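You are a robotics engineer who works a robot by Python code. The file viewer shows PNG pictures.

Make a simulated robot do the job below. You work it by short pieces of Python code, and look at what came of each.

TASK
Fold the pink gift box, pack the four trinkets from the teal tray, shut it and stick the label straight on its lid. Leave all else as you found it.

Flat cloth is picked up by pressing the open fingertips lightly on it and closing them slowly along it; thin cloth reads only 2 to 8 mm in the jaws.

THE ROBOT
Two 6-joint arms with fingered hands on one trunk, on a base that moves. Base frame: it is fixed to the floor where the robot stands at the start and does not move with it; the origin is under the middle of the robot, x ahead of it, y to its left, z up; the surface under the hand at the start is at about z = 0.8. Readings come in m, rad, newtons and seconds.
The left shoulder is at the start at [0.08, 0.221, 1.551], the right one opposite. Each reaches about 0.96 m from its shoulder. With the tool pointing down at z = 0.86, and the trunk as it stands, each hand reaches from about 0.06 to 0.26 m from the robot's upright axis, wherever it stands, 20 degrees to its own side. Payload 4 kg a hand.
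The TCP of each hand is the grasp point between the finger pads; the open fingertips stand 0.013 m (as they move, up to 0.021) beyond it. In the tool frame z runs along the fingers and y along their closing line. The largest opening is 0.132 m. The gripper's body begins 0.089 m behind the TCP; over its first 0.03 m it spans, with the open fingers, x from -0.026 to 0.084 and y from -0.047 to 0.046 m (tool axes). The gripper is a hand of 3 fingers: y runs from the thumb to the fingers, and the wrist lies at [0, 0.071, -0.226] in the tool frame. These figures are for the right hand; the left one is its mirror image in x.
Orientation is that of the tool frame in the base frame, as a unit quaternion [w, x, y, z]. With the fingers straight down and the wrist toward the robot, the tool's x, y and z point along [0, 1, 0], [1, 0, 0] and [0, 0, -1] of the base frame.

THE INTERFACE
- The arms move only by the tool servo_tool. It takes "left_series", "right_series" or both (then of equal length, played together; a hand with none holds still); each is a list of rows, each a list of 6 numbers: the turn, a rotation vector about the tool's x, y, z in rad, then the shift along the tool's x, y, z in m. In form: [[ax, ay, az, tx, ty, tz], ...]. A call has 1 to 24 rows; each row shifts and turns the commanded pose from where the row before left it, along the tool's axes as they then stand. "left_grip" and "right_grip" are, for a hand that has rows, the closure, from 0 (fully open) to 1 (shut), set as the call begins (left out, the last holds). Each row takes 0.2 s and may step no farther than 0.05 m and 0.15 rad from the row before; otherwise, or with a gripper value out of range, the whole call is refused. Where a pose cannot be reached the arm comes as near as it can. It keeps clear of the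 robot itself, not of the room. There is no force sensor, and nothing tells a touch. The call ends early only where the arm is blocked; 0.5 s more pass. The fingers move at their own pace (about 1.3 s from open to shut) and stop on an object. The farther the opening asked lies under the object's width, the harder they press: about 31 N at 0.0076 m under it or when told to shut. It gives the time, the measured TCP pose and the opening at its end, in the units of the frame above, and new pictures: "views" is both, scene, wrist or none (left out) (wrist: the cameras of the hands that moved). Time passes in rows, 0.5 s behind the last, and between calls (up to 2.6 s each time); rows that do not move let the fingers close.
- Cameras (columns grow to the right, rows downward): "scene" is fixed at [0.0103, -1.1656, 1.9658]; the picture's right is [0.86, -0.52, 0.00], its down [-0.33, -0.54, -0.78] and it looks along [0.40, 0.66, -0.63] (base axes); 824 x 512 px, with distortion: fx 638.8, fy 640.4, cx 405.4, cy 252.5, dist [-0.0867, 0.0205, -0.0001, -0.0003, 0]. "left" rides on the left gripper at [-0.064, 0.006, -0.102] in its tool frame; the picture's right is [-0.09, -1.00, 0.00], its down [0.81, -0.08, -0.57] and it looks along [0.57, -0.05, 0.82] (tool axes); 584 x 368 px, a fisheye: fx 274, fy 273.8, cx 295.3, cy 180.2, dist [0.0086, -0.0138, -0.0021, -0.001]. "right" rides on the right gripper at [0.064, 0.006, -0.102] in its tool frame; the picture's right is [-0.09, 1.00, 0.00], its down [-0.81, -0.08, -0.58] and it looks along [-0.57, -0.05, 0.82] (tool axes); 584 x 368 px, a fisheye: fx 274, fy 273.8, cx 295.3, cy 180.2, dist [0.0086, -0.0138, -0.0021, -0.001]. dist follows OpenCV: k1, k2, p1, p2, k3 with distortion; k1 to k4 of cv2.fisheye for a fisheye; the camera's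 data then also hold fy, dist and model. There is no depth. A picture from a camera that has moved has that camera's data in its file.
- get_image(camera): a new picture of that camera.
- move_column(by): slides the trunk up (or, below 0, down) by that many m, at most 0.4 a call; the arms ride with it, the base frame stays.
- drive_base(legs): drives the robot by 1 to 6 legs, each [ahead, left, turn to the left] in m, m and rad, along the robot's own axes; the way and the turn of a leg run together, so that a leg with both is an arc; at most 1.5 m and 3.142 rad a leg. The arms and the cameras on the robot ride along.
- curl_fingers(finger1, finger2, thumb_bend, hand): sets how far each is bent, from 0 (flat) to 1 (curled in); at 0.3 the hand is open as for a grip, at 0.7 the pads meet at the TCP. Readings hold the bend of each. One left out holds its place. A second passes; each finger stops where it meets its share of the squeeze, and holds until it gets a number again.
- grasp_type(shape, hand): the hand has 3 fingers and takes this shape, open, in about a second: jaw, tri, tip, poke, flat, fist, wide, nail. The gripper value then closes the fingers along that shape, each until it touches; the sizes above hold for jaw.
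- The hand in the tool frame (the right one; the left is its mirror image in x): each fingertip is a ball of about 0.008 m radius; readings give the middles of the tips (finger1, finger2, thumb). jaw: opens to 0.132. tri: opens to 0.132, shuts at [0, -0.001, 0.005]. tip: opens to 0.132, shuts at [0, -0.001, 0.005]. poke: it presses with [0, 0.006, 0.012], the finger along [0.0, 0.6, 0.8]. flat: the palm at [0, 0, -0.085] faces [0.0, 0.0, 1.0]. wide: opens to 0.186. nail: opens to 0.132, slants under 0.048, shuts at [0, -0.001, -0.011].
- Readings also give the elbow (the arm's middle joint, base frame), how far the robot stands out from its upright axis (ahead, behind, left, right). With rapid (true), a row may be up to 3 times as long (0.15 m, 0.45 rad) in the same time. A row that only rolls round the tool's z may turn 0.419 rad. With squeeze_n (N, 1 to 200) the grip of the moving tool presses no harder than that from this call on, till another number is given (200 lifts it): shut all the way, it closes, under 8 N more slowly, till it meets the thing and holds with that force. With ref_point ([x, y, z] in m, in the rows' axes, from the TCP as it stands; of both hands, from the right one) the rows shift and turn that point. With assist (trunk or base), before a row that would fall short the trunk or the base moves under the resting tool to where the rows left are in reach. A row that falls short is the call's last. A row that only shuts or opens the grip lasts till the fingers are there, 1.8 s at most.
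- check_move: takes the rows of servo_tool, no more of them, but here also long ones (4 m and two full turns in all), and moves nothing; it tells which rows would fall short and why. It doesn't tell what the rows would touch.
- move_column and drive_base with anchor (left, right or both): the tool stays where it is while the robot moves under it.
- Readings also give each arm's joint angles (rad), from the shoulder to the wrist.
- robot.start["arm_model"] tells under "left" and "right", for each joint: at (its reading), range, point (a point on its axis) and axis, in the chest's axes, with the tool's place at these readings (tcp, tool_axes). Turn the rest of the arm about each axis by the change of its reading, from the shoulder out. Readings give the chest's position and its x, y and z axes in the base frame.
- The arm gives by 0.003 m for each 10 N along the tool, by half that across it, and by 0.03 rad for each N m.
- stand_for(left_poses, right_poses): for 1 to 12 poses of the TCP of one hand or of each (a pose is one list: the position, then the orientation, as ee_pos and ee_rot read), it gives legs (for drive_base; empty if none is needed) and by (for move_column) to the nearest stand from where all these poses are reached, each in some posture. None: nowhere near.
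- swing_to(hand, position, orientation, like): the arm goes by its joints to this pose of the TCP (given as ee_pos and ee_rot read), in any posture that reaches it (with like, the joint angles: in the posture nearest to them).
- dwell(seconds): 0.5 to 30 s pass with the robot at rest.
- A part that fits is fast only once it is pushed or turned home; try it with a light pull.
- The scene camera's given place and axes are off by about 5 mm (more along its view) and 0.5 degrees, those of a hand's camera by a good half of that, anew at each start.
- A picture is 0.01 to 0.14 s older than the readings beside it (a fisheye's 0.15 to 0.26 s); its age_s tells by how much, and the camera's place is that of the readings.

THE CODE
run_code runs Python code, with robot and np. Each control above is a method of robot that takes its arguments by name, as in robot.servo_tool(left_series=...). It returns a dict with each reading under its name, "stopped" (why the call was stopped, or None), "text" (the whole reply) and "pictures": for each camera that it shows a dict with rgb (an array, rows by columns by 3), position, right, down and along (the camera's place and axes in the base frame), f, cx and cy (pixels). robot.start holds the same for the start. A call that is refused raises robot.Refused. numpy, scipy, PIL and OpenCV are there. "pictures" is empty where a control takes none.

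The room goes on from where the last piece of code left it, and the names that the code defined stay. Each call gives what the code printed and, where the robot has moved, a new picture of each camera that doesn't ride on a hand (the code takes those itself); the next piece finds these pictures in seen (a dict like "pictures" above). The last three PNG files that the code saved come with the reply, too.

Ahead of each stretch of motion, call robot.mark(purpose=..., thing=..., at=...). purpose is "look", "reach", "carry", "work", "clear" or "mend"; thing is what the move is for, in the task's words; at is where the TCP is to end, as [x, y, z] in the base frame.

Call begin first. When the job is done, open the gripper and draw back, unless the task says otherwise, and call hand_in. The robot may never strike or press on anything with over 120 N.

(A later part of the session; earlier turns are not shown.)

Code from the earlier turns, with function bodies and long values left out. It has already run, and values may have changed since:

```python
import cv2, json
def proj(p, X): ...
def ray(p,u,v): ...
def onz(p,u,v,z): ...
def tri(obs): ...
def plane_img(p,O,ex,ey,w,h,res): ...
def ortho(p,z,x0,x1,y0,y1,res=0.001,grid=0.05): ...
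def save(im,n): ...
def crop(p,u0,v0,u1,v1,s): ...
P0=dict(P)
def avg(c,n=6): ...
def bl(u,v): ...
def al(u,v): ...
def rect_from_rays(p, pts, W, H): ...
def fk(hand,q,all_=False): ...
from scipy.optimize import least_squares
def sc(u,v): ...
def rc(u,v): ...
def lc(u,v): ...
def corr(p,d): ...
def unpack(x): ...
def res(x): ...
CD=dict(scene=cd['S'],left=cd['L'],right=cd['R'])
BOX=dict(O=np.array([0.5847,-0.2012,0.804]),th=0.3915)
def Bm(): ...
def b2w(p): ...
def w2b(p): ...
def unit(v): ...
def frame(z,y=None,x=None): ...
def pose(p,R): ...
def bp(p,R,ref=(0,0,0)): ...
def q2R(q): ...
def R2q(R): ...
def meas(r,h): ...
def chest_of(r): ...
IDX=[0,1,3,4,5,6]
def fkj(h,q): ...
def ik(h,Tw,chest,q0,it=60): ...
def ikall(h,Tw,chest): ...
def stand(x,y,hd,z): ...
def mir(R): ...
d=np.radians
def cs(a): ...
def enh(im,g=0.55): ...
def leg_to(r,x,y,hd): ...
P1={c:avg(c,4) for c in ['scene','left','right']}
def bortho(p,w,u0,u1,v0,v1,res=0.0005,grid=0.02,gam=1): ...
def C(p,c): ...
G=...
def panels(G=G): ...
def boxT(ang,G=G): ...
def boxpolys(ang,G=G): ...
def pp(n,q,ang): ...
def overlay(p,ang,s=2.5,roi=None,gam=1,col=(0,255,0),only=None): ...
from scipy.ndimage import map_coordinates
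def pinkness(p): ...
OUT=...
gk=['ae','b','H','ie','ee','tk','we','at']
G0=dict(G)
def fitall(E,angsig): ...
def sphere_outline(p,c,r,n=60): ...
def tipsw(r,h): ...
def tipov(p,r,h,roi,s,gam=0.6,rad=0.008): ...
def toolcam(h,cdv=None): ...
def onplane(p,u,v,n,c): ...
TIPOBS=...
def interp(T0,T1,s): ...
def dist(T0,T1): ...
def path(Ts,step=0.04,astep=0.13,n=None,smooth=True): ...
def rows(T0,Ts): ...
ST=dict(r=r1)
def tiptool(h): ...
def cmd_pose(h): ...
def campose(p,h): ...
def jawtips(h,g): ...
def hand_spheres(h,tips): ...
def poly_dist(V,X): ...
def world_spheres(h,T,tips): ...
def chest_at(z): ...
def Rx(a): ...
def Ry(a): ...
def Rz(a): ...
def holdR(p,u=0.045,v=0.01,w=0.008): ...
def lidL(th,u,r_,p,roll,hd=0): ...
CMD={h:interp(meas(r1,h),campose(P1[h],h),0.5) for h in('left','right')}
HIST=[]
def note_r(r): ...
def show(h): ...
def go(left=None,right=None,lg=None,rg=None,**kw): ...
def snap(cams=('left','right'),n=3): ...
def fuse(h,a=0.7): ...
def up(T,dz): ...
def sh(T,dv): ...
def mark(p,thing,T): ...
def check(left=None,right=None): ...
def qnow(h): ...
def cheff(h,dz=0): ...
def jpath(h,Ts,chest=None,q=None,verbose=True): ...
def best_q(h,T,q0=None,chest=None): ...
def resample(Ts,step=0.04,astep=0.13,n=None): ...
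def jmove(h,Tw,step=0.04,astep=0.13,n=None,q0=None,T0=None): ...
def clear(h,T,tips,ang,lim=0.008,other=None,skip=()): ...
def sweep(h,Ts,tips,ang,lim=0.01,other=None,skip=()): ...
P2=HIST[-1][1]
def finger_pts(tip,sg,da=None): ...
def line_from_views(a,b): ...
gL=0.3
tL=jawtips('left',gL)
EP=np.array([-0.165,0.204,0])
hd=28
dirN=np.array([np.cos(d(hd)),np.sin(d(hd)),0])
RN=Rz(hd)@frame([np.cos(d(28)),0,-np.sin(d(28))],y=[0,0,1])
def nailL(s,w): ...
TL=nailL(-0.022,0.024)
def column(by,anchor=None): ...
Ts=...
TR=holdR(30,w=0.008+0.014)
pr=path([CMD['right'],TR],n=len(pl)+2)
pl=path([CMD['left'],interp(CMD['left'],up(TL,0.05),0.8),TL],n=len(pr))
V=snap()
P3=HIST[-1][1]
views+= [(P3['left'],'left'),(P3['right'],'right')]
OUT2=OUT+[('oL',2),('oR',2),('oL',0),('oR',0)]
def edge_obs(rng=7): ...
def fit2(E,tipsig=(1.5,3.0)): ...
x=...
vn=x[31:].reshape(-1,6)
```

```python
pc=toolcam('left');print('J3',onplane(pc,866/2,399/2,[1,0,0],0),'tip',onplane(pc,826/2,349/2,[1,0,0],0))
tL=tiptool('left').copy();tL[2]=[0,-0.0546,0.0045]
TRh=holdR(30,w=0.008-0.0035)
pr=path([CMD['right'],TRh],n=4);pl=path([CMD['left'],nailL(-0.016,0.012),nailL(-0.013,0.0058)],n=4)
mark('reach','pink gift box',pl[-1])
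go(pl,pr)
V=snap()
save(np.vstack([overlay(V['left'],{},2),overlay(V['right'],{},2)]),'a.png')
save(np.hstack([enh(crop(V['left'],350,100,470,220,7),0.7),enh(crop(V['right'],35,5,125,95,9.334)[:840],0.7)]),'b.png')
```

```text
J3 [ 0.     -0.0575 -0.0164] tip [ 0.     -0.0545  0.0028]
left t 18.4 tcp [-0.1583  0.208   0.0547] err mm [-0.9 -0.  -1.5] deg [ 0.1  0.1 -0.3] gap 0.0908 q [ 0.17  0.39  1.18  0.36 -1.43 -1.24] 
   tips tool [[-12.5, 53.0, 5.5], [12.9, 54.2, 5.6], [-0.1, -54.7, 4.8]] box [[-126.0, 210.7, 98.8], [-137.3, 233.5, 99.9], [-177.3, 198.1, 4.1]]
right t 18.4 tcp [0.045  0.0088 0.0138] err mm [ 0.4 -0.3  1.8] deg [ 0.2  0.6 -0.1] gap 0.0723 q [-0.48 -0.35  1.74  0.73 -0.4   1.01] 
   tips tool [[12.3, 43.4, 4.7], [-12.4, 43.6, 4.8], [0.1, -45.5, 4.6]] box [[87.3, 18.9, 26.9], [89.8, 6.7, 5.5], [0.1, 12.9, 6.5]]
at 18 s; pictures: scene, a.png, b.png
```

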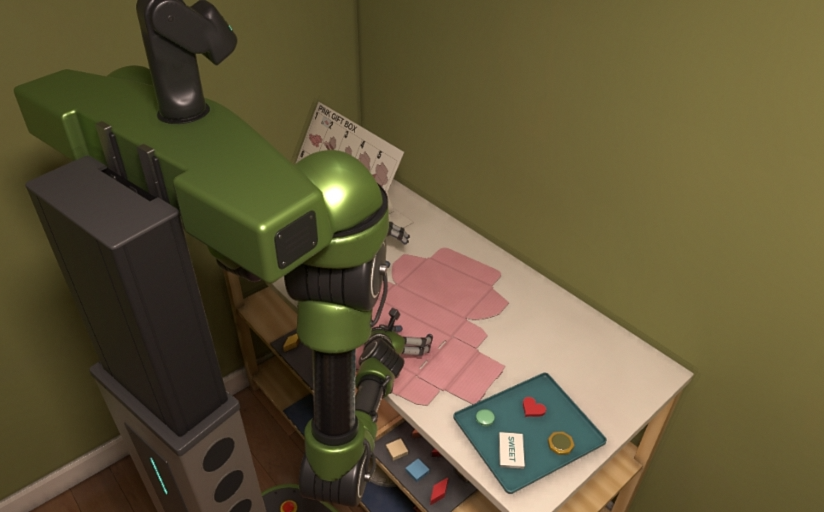

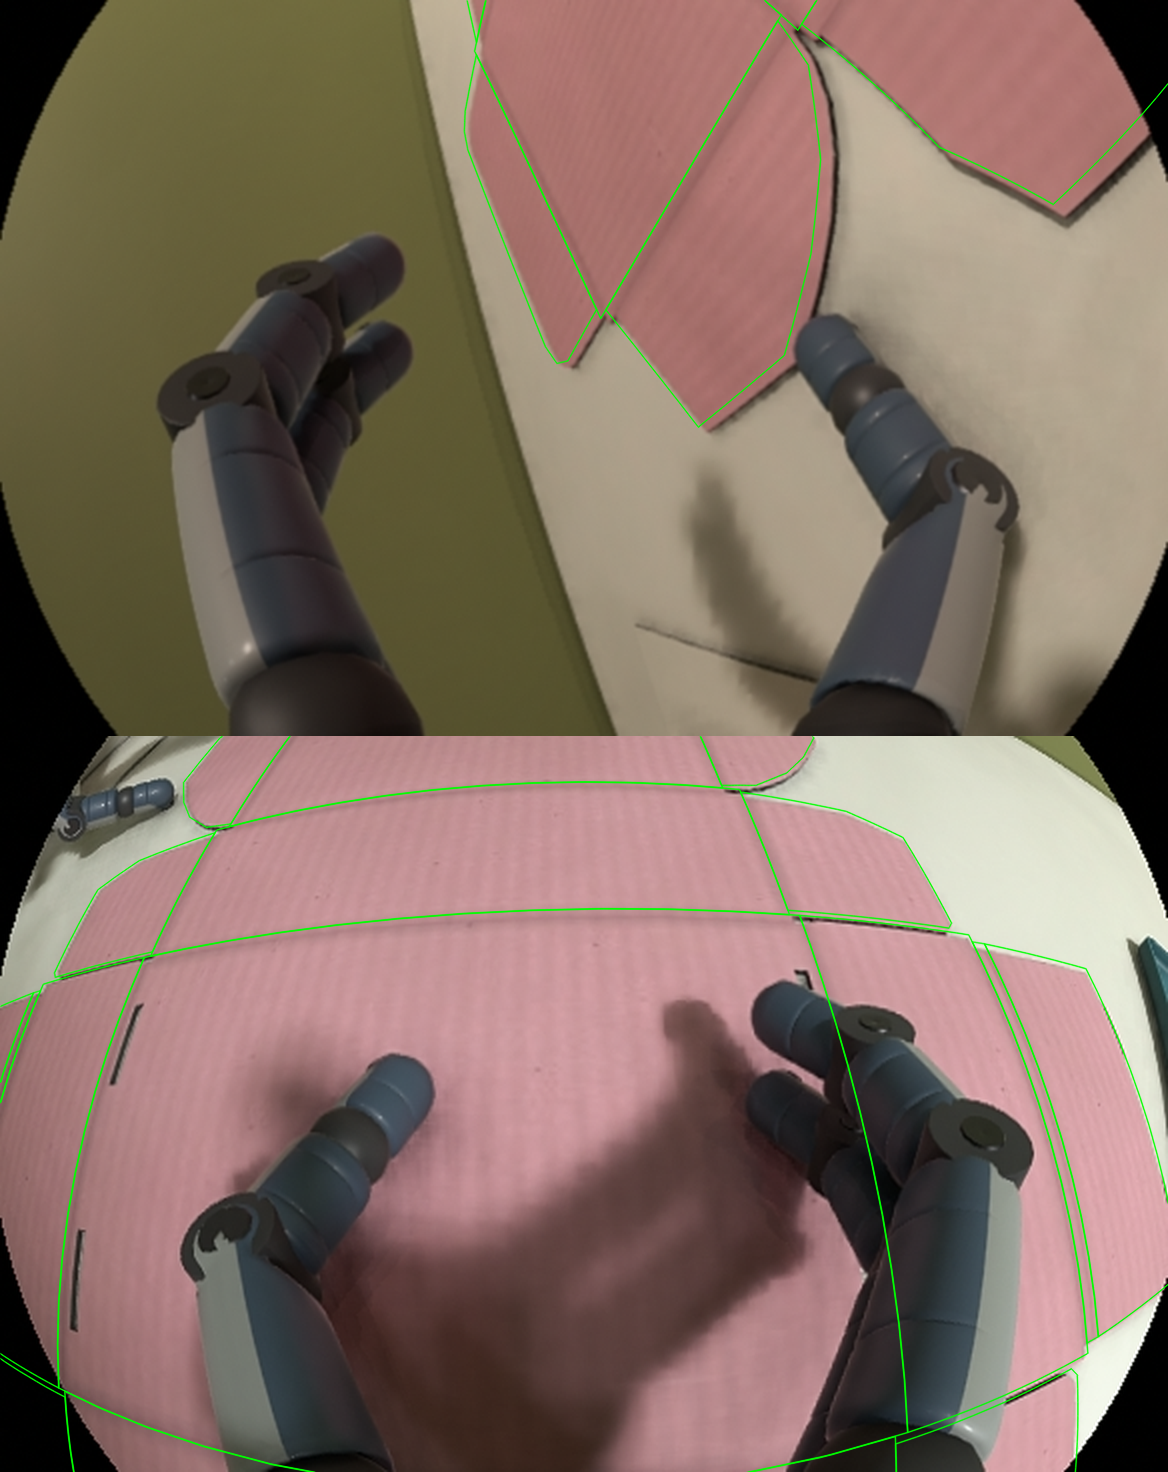

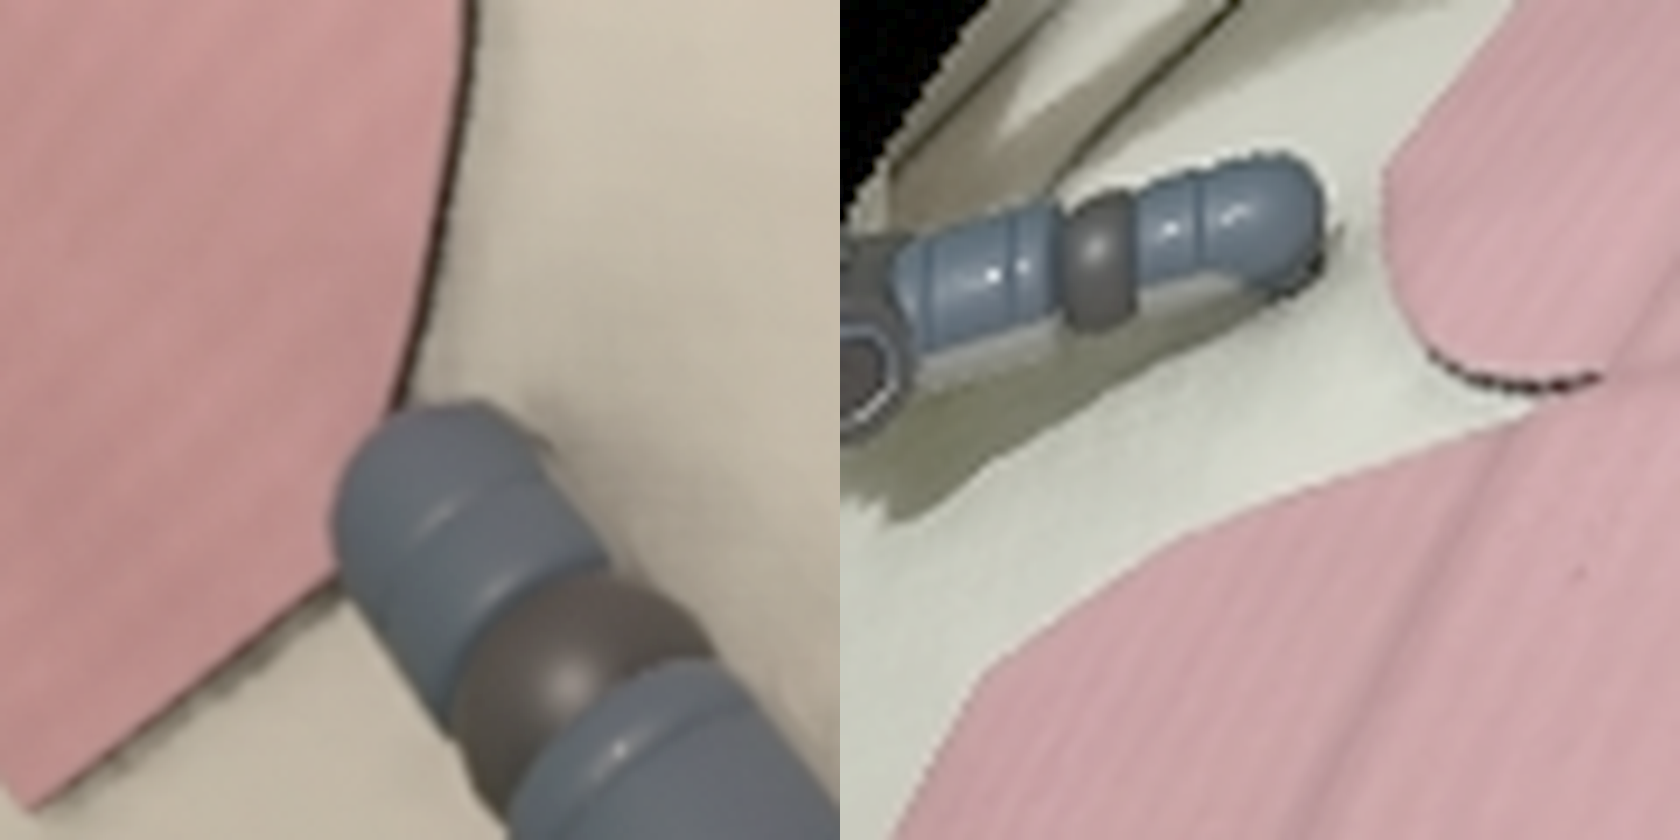

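```python
def edges_one(p,ang,lst,R_=7):
    V=boxpolys(ang);E=[];H_,W_=p['rgb'].shape[:2];rgb=p['rgb'].astype(float)
    for n,i in lst:
        A,B_=V[n][i],V[n][(i+1)%len(V[n])];Ln=np.linalg.norm(B_-A);cen=V[n].mean(0)
        for t in np.linspace(0.15,0.85,max(2,int(Ln/0.007))):
            X=A+t*(B_-A)
            if n=='F' and abs(X[0])<.02: continue
            if n in('iL','iR') and i==1 and .018<abs(X[1])<.062: continue
            m=proj(p,b2w([X,X+0.002*unit(B_-A),cen*0.1+X*0.9]))
            if not(9<m[0,0]<W_-9 and 9<m[0,1]<H_-9): continue
            if p['model']=='fisheye' and np.hypot(m[0,0]-295,m[0,1]-180)>280: continue
            tg=unit(m[1]-m[0]);nr=np.array([-tg[1],tg[0]])
            if nr@(m[0]-m[2])<0:nr=-nr
            ss=np.arange(-R_-3,R_+3,.25)
            col=np.mean([np.stack([map_coordinates(rgb[...,k],[q[:,1],q[:,0]],order=1) for k in range(3)],1) for q in [m[0]+ss[:,None]*nr+o*tg for o in(-1,0,1)]],0)
            ci=col[:8].mean(0)
            if (ci[0]-ci[1])/(ci[0]+ci[1])<0.09 or ci[2]<0.85*ci[1] or ci[0]<70: continue
            dd=np.linalg.norm(col-ci,axis=1);k=np.argmax(dd>28)
            if dd.max()<35 or k<10: continue
            k2=k
            while k2+1<len(dd) and dd[k2+1]>dd[k2]+0.5 and k2<k+8:k2+=1
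            half=dd[k2]/2;j=np.argmax(dd>half);s0=ss[j-1]+.25*(half-dd[j-1])/(dd[j]-dd[j-1])
            if abs(s0)>R_+1: continue
            E.append((X,m[0]+s0*nr,nr))
    return E
def locate(p,h,ang={},lst=None,sig=(0.003,0.002)):
    q=p
    for R_ in (8,4):
        E=edges_one(q,ang,lst or OUT2+[('wL',2),('wL',3),('wR',2),('wR',3)],R_);X=b2w(np.array([e[0] for e in E]));px=np.array([e[1] for e in E]);nr=np.array([e[2] for e in E])
        def rs(x):
            e=np.sum((proj(corr(p,x),X)-px)*nr,1)/0.8
            return np.r_[np.sign(e)*np.sqrt(2*(np.sqrt(1+e*e)-1)),x[:3]/sig[0],x[3:]/sig[1]]
        so=least_squares(rs,np.zeros(6),x_scale='jac');q=corr(p,so.x)
    n=toolcam(h);A=pose(n['position'],np.stack([n['right'],n['down'],n['along']],1))
    T=pose(q['position'],np.stack([q['right'],q['down'],q['along']],1))@np.linalg.inv(A)
    tp=w2b(tiptool(h)@T[:3,:3].T+T[:3,3]);tc=w2b(tiptool(h)@CMD[h][:3,:3].T+CMD[h][:3,3])
    print(h,len(E),'corr',so.x,'tips',(tp*1000).round(1).tolist(),'commanded',(tc*1000).round(1).tolist())
    return q,T
for k in (-2,-1):
  for h in('left','right'): locate(C(HIST[k][1][h],h),h)
print(ST['r']['text'])
```

```text
left 73 corr [ 0.0021  0.0007 -0.0017  0.0001  0.0002  0.0006] tips [[-132.0, 208.9, 118.0], [-143.3, 231.6, 119.0], [-183.2, 195.8, 23.3]] commanded [[-125.2, 211.0, 100.3], [-136.6, 233.7, 101.3], [-176.2, 197.9, 5.6]]
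right 95 corr [ 0.0012 -0.0016  0.0015  0.0003 -0.0024  0.0001] tips [[87.0, 20.9, 42.3], [89.7, 8.5, 21.1], [-0.0, 14.8, 21.4]] commanded [[86.7, 19.3, 25.4], [89.5, 7.1, 4.2], [-0.3, 13.1, 4.3]]
left 72 corr [ 0.0015  0.0003 -0.0021 -0.0031 -0.0016  0.0004] tips [[-124.4, 212.0, 100.7], [-135.7, 234.8, 101.7], [-175.5, 199.1, 6.0]] commanded [[-125.2, 211.0, 100.3], [-136.6, 233.7, 101.3], [-176.2, 197.9, 5.6]]
right 86 corr [ 0.0001 -0.0021 -0.0044 -0.0001 -0.0011 -0.0008] tips [[87.4, 20.3, 29.1], [90.0, 8.1, 7.7], [0.2, 14.1, 8.7]] commanded [[86.7, 19.3, 25.4], [89.5, 7.1, 4.2], [-0.3, 13.1, 4.3]]
t: 18.4
left_ee_pos: [0.718, 0.025, 0.8606]
left_ee_rot: [0.466, 0.777, 0.363, 0.219]
left_finger_gap: 0.0908
left_shape: jaw
left_bend: [0.42, 0.42, 0.42]
left_fingertips: [[-0.0125, 0.053, 0.0055], [0.0129, 0.0542, 0.0056], [-0.0001, -0.0547, 0.0048]]
left_joint angles: [0.168, 0.387, 0.0, 1.178, 0.36, -1.433, -1.239]
left_elbow: [0.2928, -0.0399, 1.0706]
right_ee_pos: [0.6116, -0.239, 0.8197]
right_ee_rot: [-0.05, 0.842, 0.195, 0.501]
right_finger_gap: 0.0723
right_shape: jaw
right_bend: [0.48, 0.48, 0.48]
right_fingertips: [[0.0123, 0.0434, 0.0047], [-0.0124, 0.0436, 0.0048], [0.0001, -0.0455, 0.0046]]
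right_joint angles: [-0.475, -0.349, 0.0, 1.744, 0.726, -0.401, 1.012]
right_elbow: [0.2271, -0.6089, 1.0368]
left joints allow a turn about the tool's z of: [1.571, -1.571]
right joints allow a turn about the tool's z of: [0.175, -5.411]
trunk travel left (down, up): [-0.655, 0.185]
robot x, y, heading: [0.1376, -0.3611, 0.353]
stands out: [0.714, 0.29, 0.365, 0.332]
chest position: [0.1405, -0.3598, 1.4018]
chest axes: [[0.9395, 0.3426, -0.0016], [-0.3426, 0.9395, -0.0003], [0.0014, 0.0008, 1.0]]
at 18 s; pictures: none, as the robot has not moved
```

```python
pl=[nailL(s,0.0035) for s in(-0.011,-0.008,-0.005,-0.002,0.001)]
mark('work','pink gift box',pl[-1])
go(pl)
V=snap()
qL,_=locate(V['left'],'left',lst=[('eBL',2),('eBL',3),('eBL',4),('tuck',1),('tuck',4),('tuck',7),('wR',4),('wR',5)]);qR,_=locate(V['right'],'right')
save(np.vstack([overlay(qL,{},2),overlay(qR,{},2)]),'a.png')
save(np.hstack([enh(crop(V['left'],350,100,470,220,7),0.7),enh(crop(V['right'],35,5,125,95,9.334)[:840],0.7)]),'b.png')
```

```text
left t 19.8 tcp [-0.147   0.2164  0.0545] err mm [-2.   1.7  0.6] deg [ 0.   0.4 -0.2] gap 0.0909 q [ 0.14  0.4   1.15  0.35 -1.42 -1.22] 
   tips tool [[-12.5, 53.0, 5.5], [12.9, 54.2, 5.6], [-0.1, -54.7, 4.8]] box [[-114.5, 219.2, 98.4], [-125.8, 242.0, 99.5], [-166.3, 206.3, 4.0]]
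left 47 corr [-0.0059  0.0011 -0.0062  0.0015  0.0009 -0.0024] tips [[-116.5, 216.2, 98.4], [-127.9, 238.9, 99.4], [-167.8, 202.8, 3.8]] commanded [[-112.9, 217.6, 98.0], [-124.2, 240.3, 99.0], [-163.9, 204.5, 3.3]]
right 86 corr [ 0.003  -0.0075 -0.0125 -0.0006 -0.0012 -0.0006] tips [[86.1, 21.2, 28.5], [88.8, 9.1, 7.2], [-0.5, 12.8, 9.0]] commanded [[86.7, 19.3, 25.4], [89.5, 7.1, 4.2], [0.2, 11.7, 5.0]]
at 20 s; pictures: scene, a.png, b.png
```

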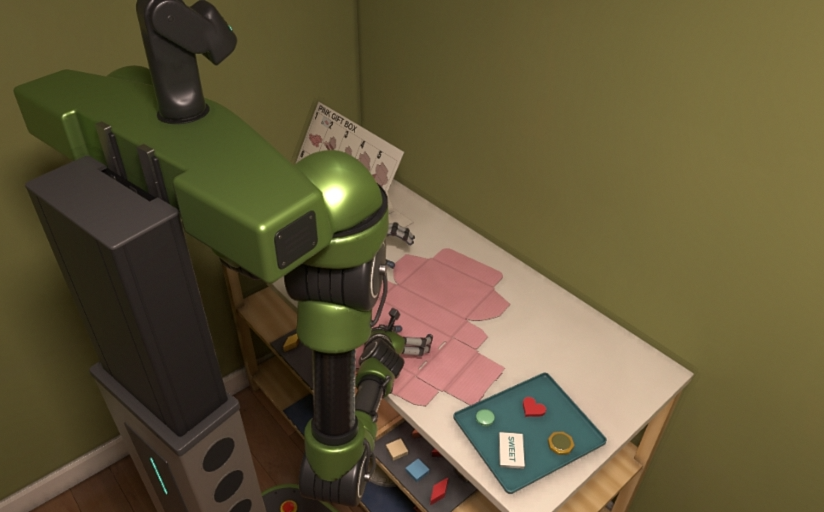

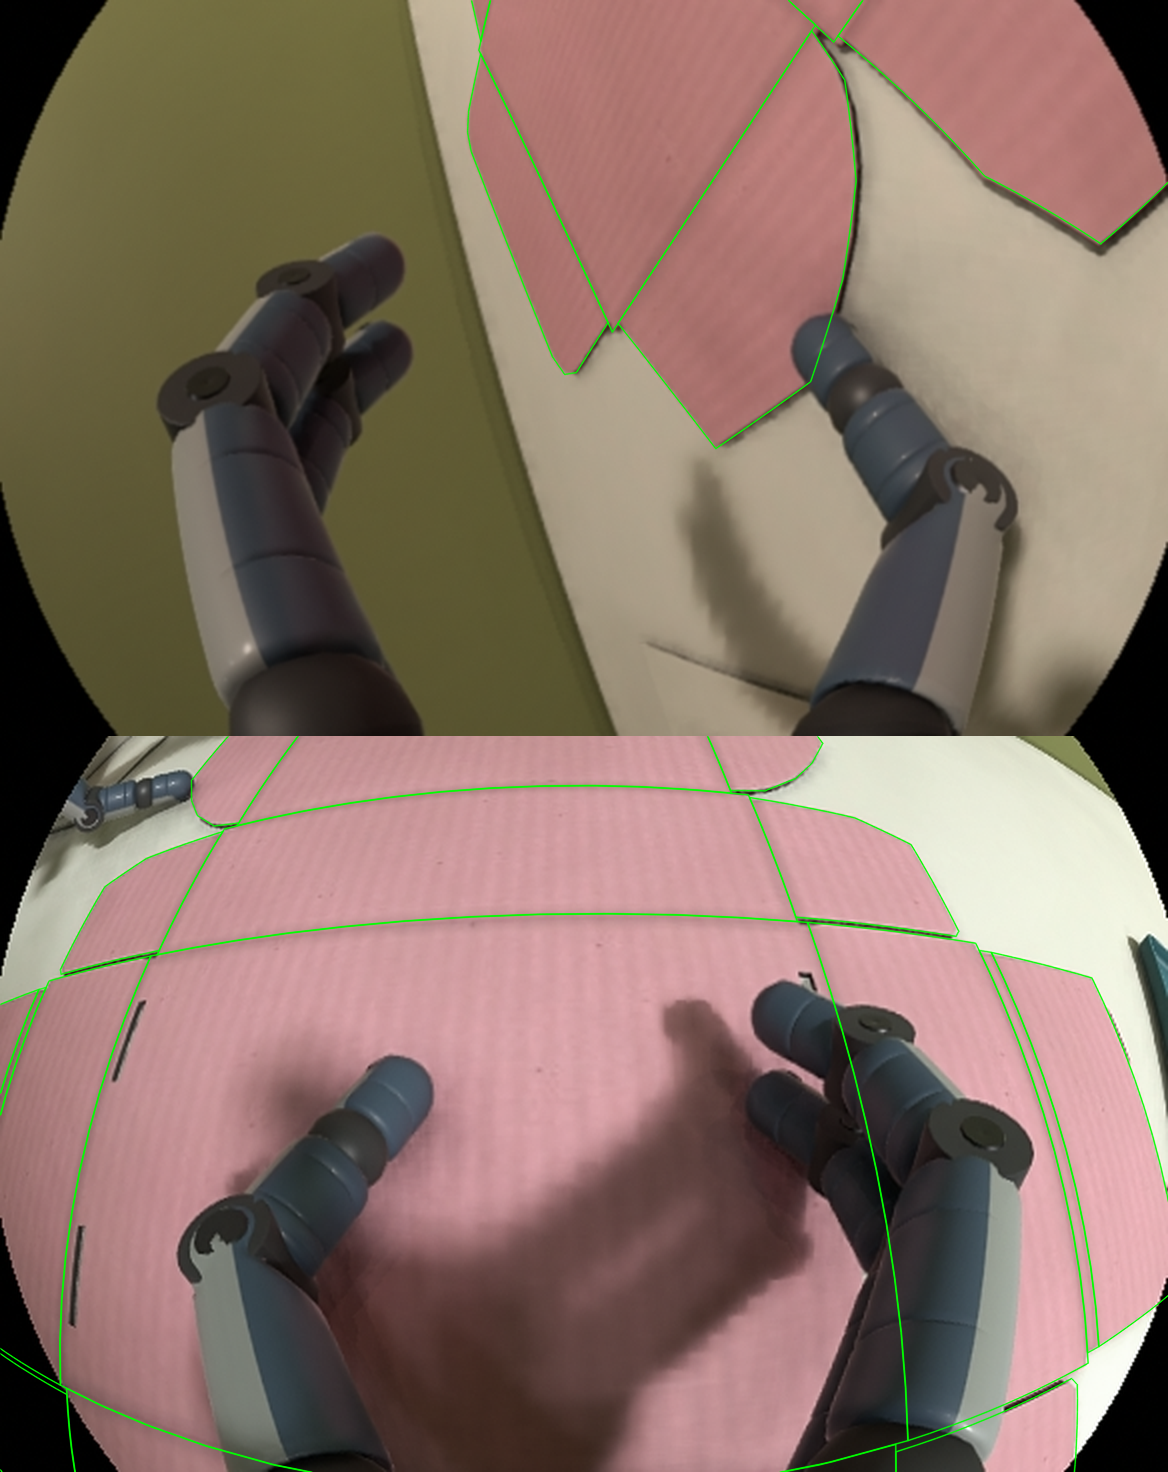

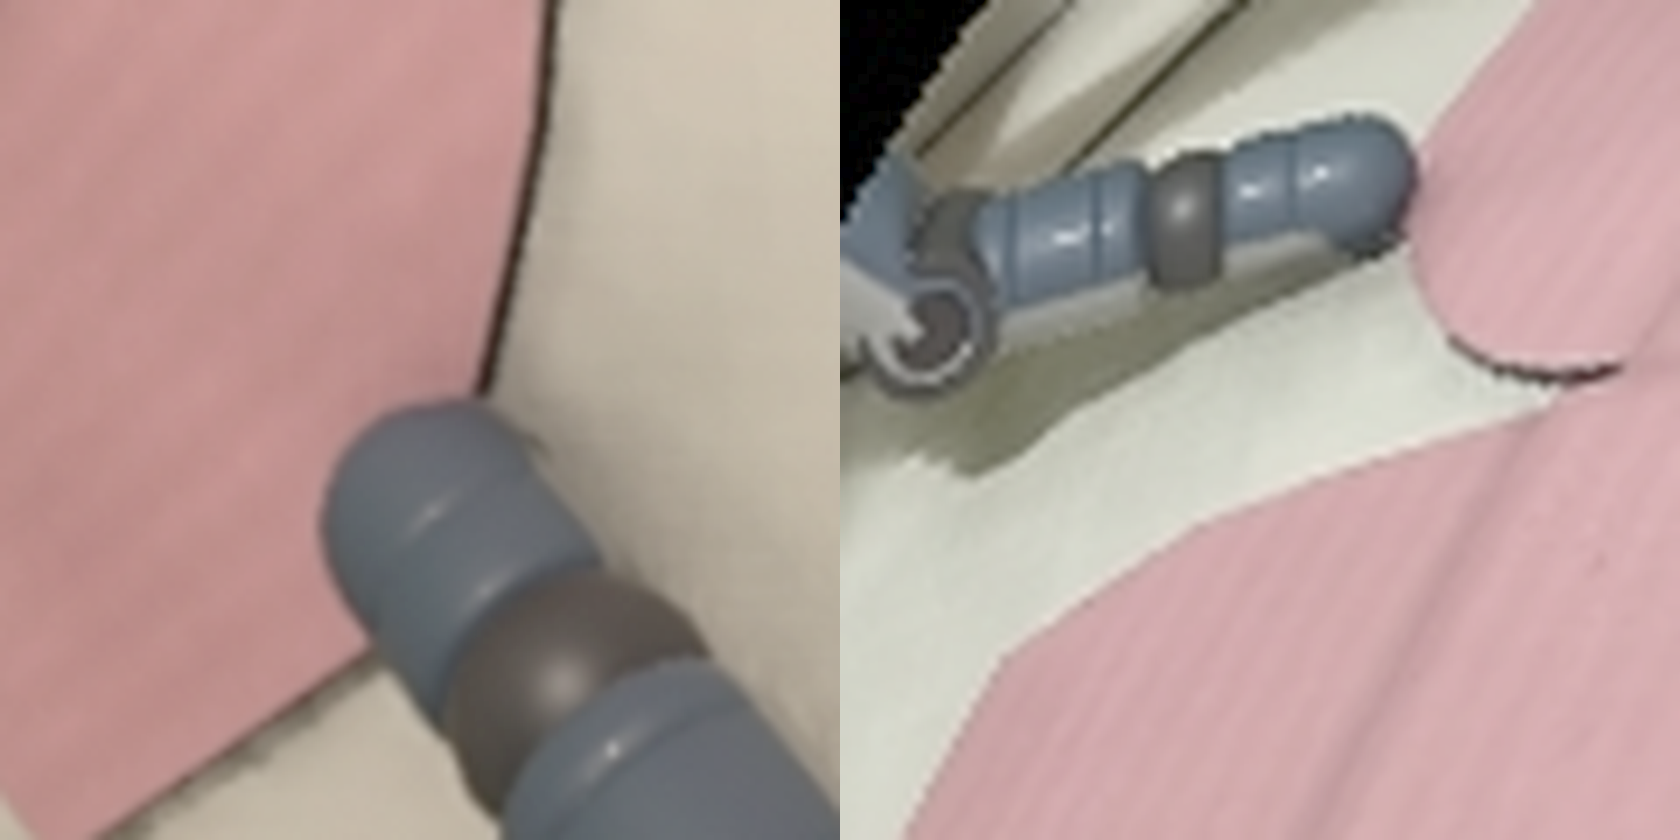

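```python
pl=[nailL(s,w) for s,w in((0.0015,0.007),(0.002,0.011),(0.003,0.016),(0.005,0.022),(0.008,0.028))]
mark('work','pink gift box',pl[-1])
go(pl)
V=snap()
save(np.vstack([overlay(V['left'],{},2),overlay(V['right'],{},2)]),'a.png')
save(np.hstack([enh(crop(V['left'],350,100,470,220,7),0.7),enh(crop(V['right'],35,0,125,90,9.334)[:840],0.7)]),'b.png')
```

```text
left t 21.3 tcp [-0.1397  0.2182  0.0776] err mm [-0.8  0.3 -0.8] deg [ 0.   0.3 -0.2] gap 0.0919 q [ 0.13  0.4   1.22  0.35 -1.48 -1.18] 
   tips tool [[-12.5, 53.0, 5.5], [12.9, 54.2, 5.6], [-0.4, -55.6, 4.5]] box [[-107.3, 221.0, 121.6], [-118.6, 243.8, 122.7], [-159.3, 207.5, 26.4]]
at 21 s; pictures: scene, a.png, b.png
```

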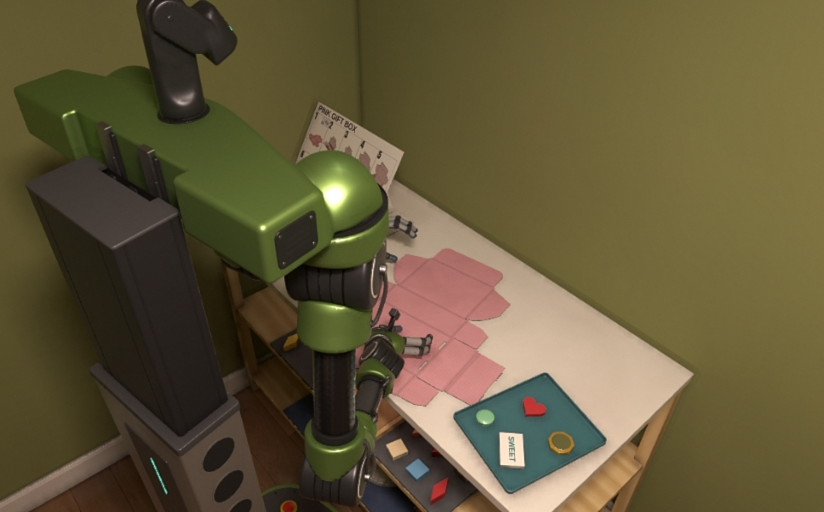

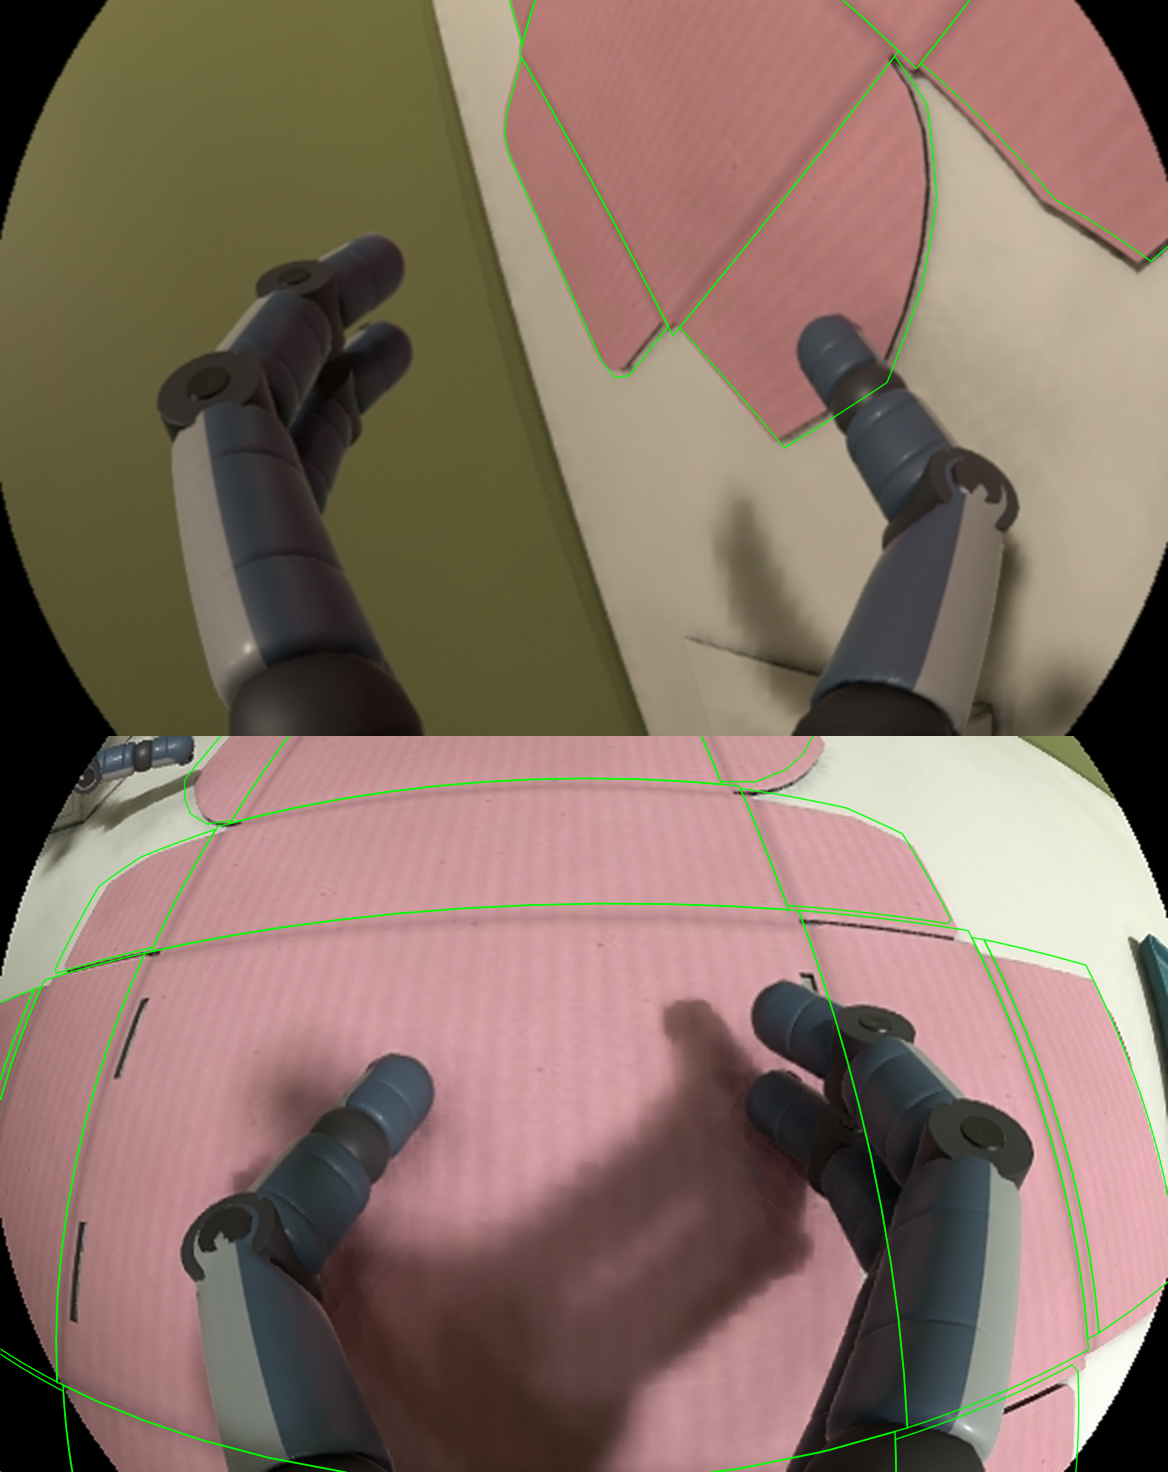

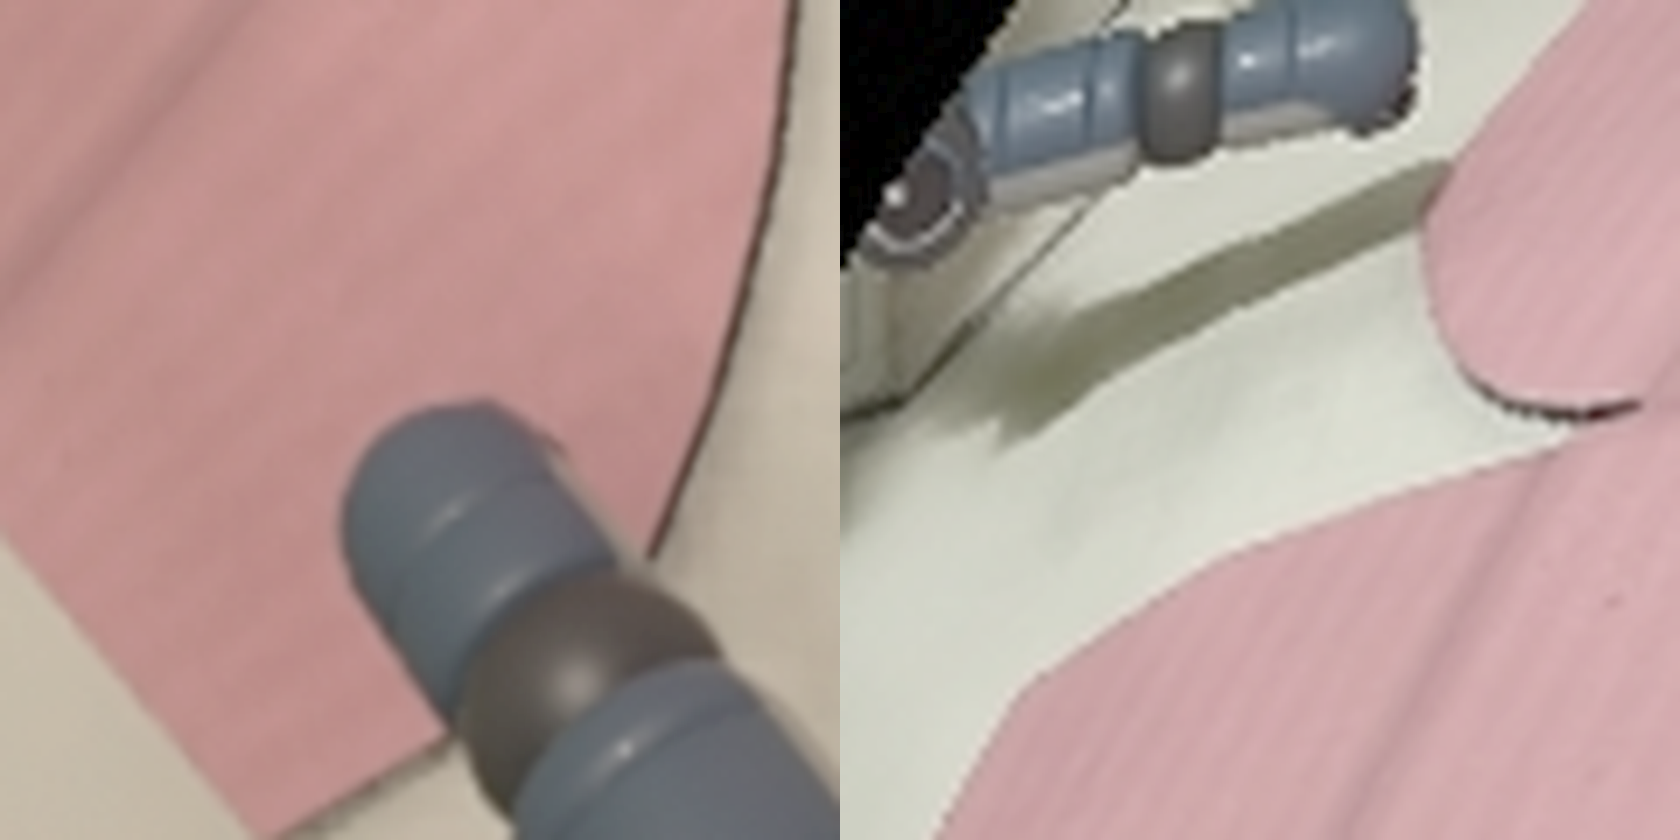

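```python
def tool_profile(p,T,xoff,y0,y1,z0,z1,res=0.00005):
    R=T[:3,:3];O=T[:3,3]+R@np.array([xoff,y1,z0])
    im=plane_img(p,O,R[:,2],-R[:,1],z1-z0,y1-y0,res).copy();im=enh(im,0.6)
    for y in np.arange(np.ceil(y0/.005)*.005,y1,.005):
        rr=int((y1-y)/res);im[rr,::6]=(255,0,0);cv2.putText(im,'%d'%round(y*1000),(2,rr-2),0,0.5,(255,255,0),1)
    for z in np.arange(np.ceil(z0/.005)*.005,z1,.005):
        c=int((z-z0)/res);im[::6,c]=(255,0,0);cv2.putText(im,'%d'%round(z*1000),(c+2,14),0,0.5,(255,255,0),1)
    return im
pR=C(avg('right',12),'right');pL=avg('left',12)
k2=[i for i,hh in enumerate(HIST) if hh[1] is P2][0]
A=tool_profile(C(P2['right'],'right'),HIST[k2][2]['left'],-0.002,-0.065,-0.025,-0.025,0.02)
B_=tool_profile(pR,CMD['left'],-0.002,-0.075,-0.035,-0.025,0.02)
save(np.hstack([A[:790,:890],B_[:790,:890]]),'a.png')
pc=toolcam('left');pc['rgb']=pL['rgb']
save(enh(crop(pL,392,148,442,198,18),0.5),'b.png')
for xx in(-0.003,-0.005,-0.007): print(xx,onplane(pc,419.5,156.9,[1,0,0],xx),onplane(pc,428,162.4,[1,0,0],xx))
print(tiptool('left'))
```

```text
Traceback (most recent call last):
  File "code31", line 12, in <module>
    A=tool_profile(C(P2['right'],'right'),HIST[k2][2]['left'],-0.002,-0.065,-0.025,-0.025,0.02)
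  File "code31", line 6, in tool_profile
    rr=int((y1-y)/res);im[rr,::6]=(255,0,0);cv2.putText(im,'%d'%round(y*1000),(2,rr-2),0,0.5,(255,255,0),1)
                       ~~^^^^^^^^
IndexError: index 800 is out of bounds for axis 0 with size 800
at 21 s; pictures: none, as the robot has not moved
```

```python
def tool_profile(p,T,xoff,y0,y1,z0,z1,res=0.00005):
    R=T[:3,:3];O=T[:3,3]+R@np.array([xoff,y1,z0])
    im=plane_img(p,O,R[:,2],-R[:,1],z1-z0,y1-y0,res).copy();im=enh(im,0.6)
    for y in np.arange(np.ceil(y0/.005)*.005,y1,.005):
        rr=min(int((y1-y)/res),im.shape[0]-1);im[rr,::6]=(255,0,0);cv2.putText(im,'%d'%round(y*1000),(2,rr-2),0,0.5,(255,255,0),1)
    for z in np.arange(np.ceil(z0/.005)*.005,z1,.005):
        c=min(int((z-z0)/res),im.shape[1]-1);im[::6,c]=(255,0,0);cv2.putText(im,'%d'%round(z*1000),(c+2,14),0,0.5,(255,255,0),1)
    return im
A=tool_profile(C(P2['right'],'right'),HIST[k2][2]['left'],-0.002,-0.065,-0.025,-0.025,0.02)
B_=tool_profile(pR,CMD['left'],-0.002,-0.075,-0.035,-0.025,0.02)
save(np.hstack([A[:790,:890],B_[:790,:890]]),'a.png')
pc=toolcam('left');pc['rgb']=pL['rgb']
save(enh(crop(pL,392,148,442,198,18),0.5),'b.png')
for xx in(-0.003,-0.005,-0.007): print(xx,onplane(pc,419.5,156.9,[1,0,0],xx),onplane(pc,428,162.4,[1,0,0],xx))
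print(tiptool('left'))
T=HIST[k2][2]['left'];print('view dir',T[:3,:3].T@unit(T[:3,3]-P2['right']['position']),CMD['left'][:3,:3].T@unit(CMD['left'][:3,3]-pR['position']))
```

```text
-0.003 [-0.003  -0.0629  0.0164] [-0.003  -0.066   0.0114]
-0.005 [-0.005  -0.0605  0.0125] [-0.005  -0.0636  0.0077]
-0.007 [-0.007  -0.0582  0.0087] [-0.007  -0.0611  0.004 ]
[[-0.0125  0.053   0.0055]
 [ 0.0129  0.0542  0.0056]
 [-0.0004 -0.0556  0.0045]]
view dir [ 0.7735 -0.4395 -0.4567] [ 0.9854 -0.1663 -0.0362]
at 21 s; pictures: a.png, b.png
```

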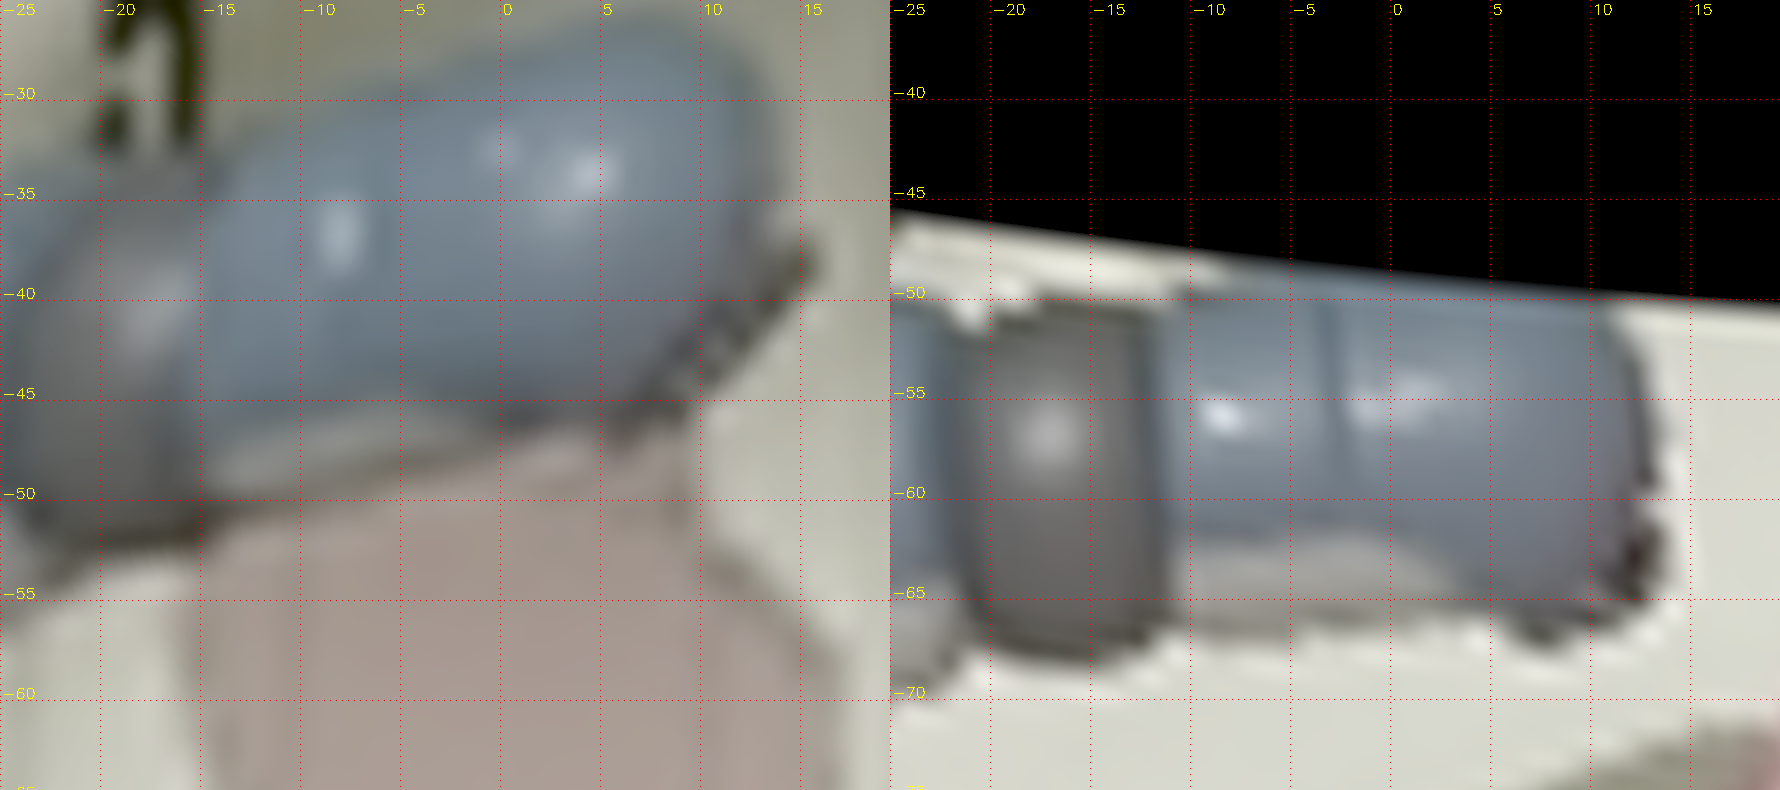

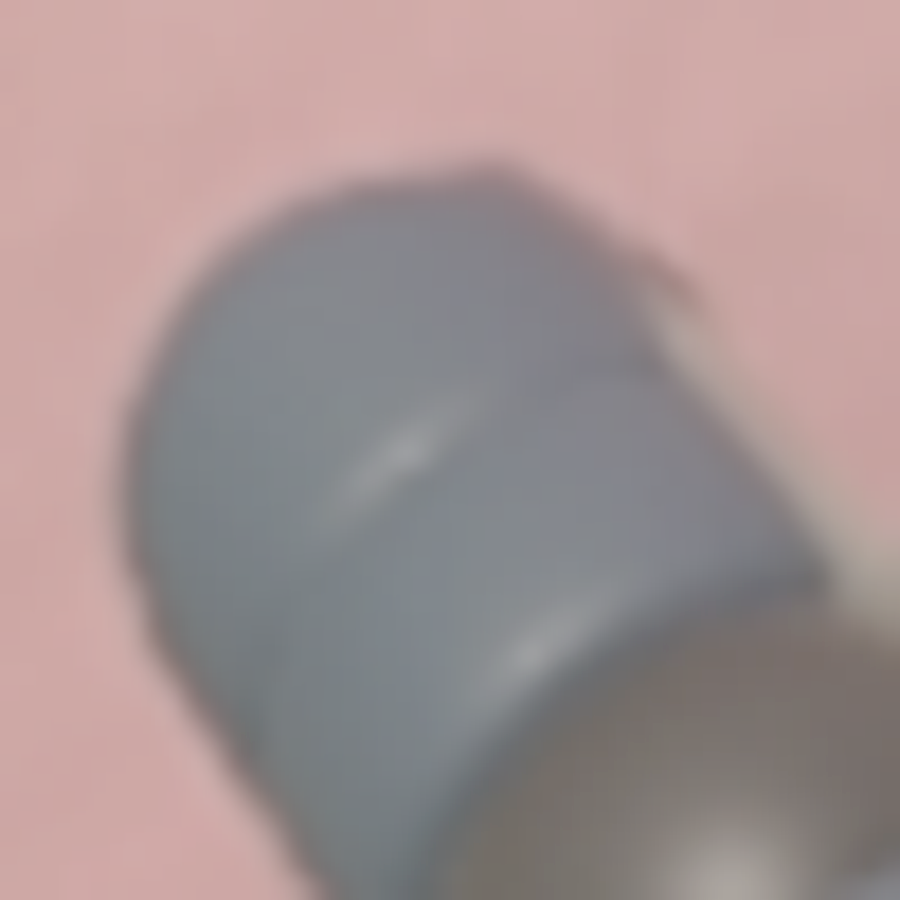

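```python
def fitbox(pics,ang={},lst=None,dz=False):
    """new planar pose of the blank from the edges in several pictures"""
    for R_ in (9,4):
        Es=[edges_one(p,ang,lst or OUT2+[('wL',2),('wL',3),('wR',2),('wR',3)],R_ if p['model']=='fisheye' else 3) for p in pics];O0=BOX['O'].copy();t0=BOX['th']
        def rs(x):
            BOX['O']=O0+[x[0],x[1],0];BOX['th']=t0+x[2];out=[]
            for k,(p,E) in enumerate(zip(pics,Es)):
                v=x[3+6*k:9+6*k];out+=list(v[:3]/0.002)+list(v[3:]/0.0015)
                if not E: continue
                e=np.sum((proj(corr(p,v),b2w(np.array([e[0] for e in E])))-np.array([e[1] for e in E]))*np.array([e[2] for e in E]),1)/0.8
                out+=list(np.sign(e)*np.sqrt(2*(np.sqrt(1+e*e)-1)))
            return np.array(out)
        so=least_squares(rs,np.zeros(3+6*len(pics)),x_scale='jac');rs(so.x)
    print('box',BOX,np.degrees(BOX['th']),[len(E) for E in Es])
    return [corr(p,so.x[3+6*k:9+6*k]) for k,p in enumerate(pics)]
V=snap(('left','right','scene'))
qs=fitbox([V['left'],V['right'],V['scene']])
# table edge from the close views
pts=[onz(C(P0['right'],'right'),u/2,v/2,0.804) for u,v in[(642,647),(390,0)]]+[onz(C(P0['left'],'left'),u/2,v/2,0.804) for u,v in[(813,521),(905,100)]]+[onz(C(P1['left'],'left'),u/2,v/2,0.804) for u,v in[(672,610),(840,371),(1020,0)]]
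pts=np.array(pts);cf=np.polyfit(pts[:,1],pts[:,0],1);print(cf,np.degrees(np.arctan(-cf[0])),pts[:,0]-np.polyval(cf,pts[:,1]))
TE=(np.array([np.polyval(cf,.52),.52]),np.array([np.polyval(cf,-.78),-.78]))
e=w2b([np.r_[t,0] for t in TE]);ec=np.polyfit(e[:,0],e[:,1],1);print('edge in box',ec)
for yaw in(0,20,35):
    T=bp([-0.075,-0.138,-0.001],Rz(yaw)@frame([0,1,-0.0],y=[0,0,1]),[0,0,0.005])
    print(yaw,[(q[IDX].round(2),round(m,2),w2b(el).round(2)) for q,m,el in ikall('right',T,cheff('right'))])
print(qnow('right'))
```

```text
box {'O': array([ 0.5854, -0.2013,  0.8059]), 'th': np.float64(0.37294481833550536)} 21.368164081897657 [64, 84, 164]
[-0.1578  0.4207] 8.966640785403486 [-0.0011 -0.002  -0.0014 -0.0002 -0.0013  0.0052  0.0008]
edge in box [-0.2199 -0.1344]
0 [(array([-1.5 , -0.17,  1.4 , -0.92, -1.28,  1.78]), np.float64(0.37), array([ 0.23, -0.4 ,  0.22])), (array([-1.5 , -0.17,  1.4 ,  2.22,  1.28, -1.36]), np.float64(0.37), array([ 0.23, -0.4 ,  0.22]))]
20 [(array([-1.39, -0.36,  1.55, -0.97, -0.91,  1.54]), np.float64(0.47), array([ 0.3 , -0.41,  0.23])), (array([-1.39, -0.36,  1.55,  2.17,  0.91, -1.6 ]), np.float64(0.47), array([ 0.3 , -0.41,  0.23]))]
35 [(array([-1.16, -0.46,  1.61, -0.89, -0.52,  1.18]), np.float64(0.7), array([ 0.33, -0.45,  0.25])), (array([-1.16, -0.46,  1.61,  2.25,  0.52, -1.96]), np.float64(0.61), array([ 0.33, -0.45,  0.25]))]
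[-0.475 -0.351  0.     1.745  0.731 -0.403  1.007]
at 21 s; pictures: none, as the robot has not moved
```

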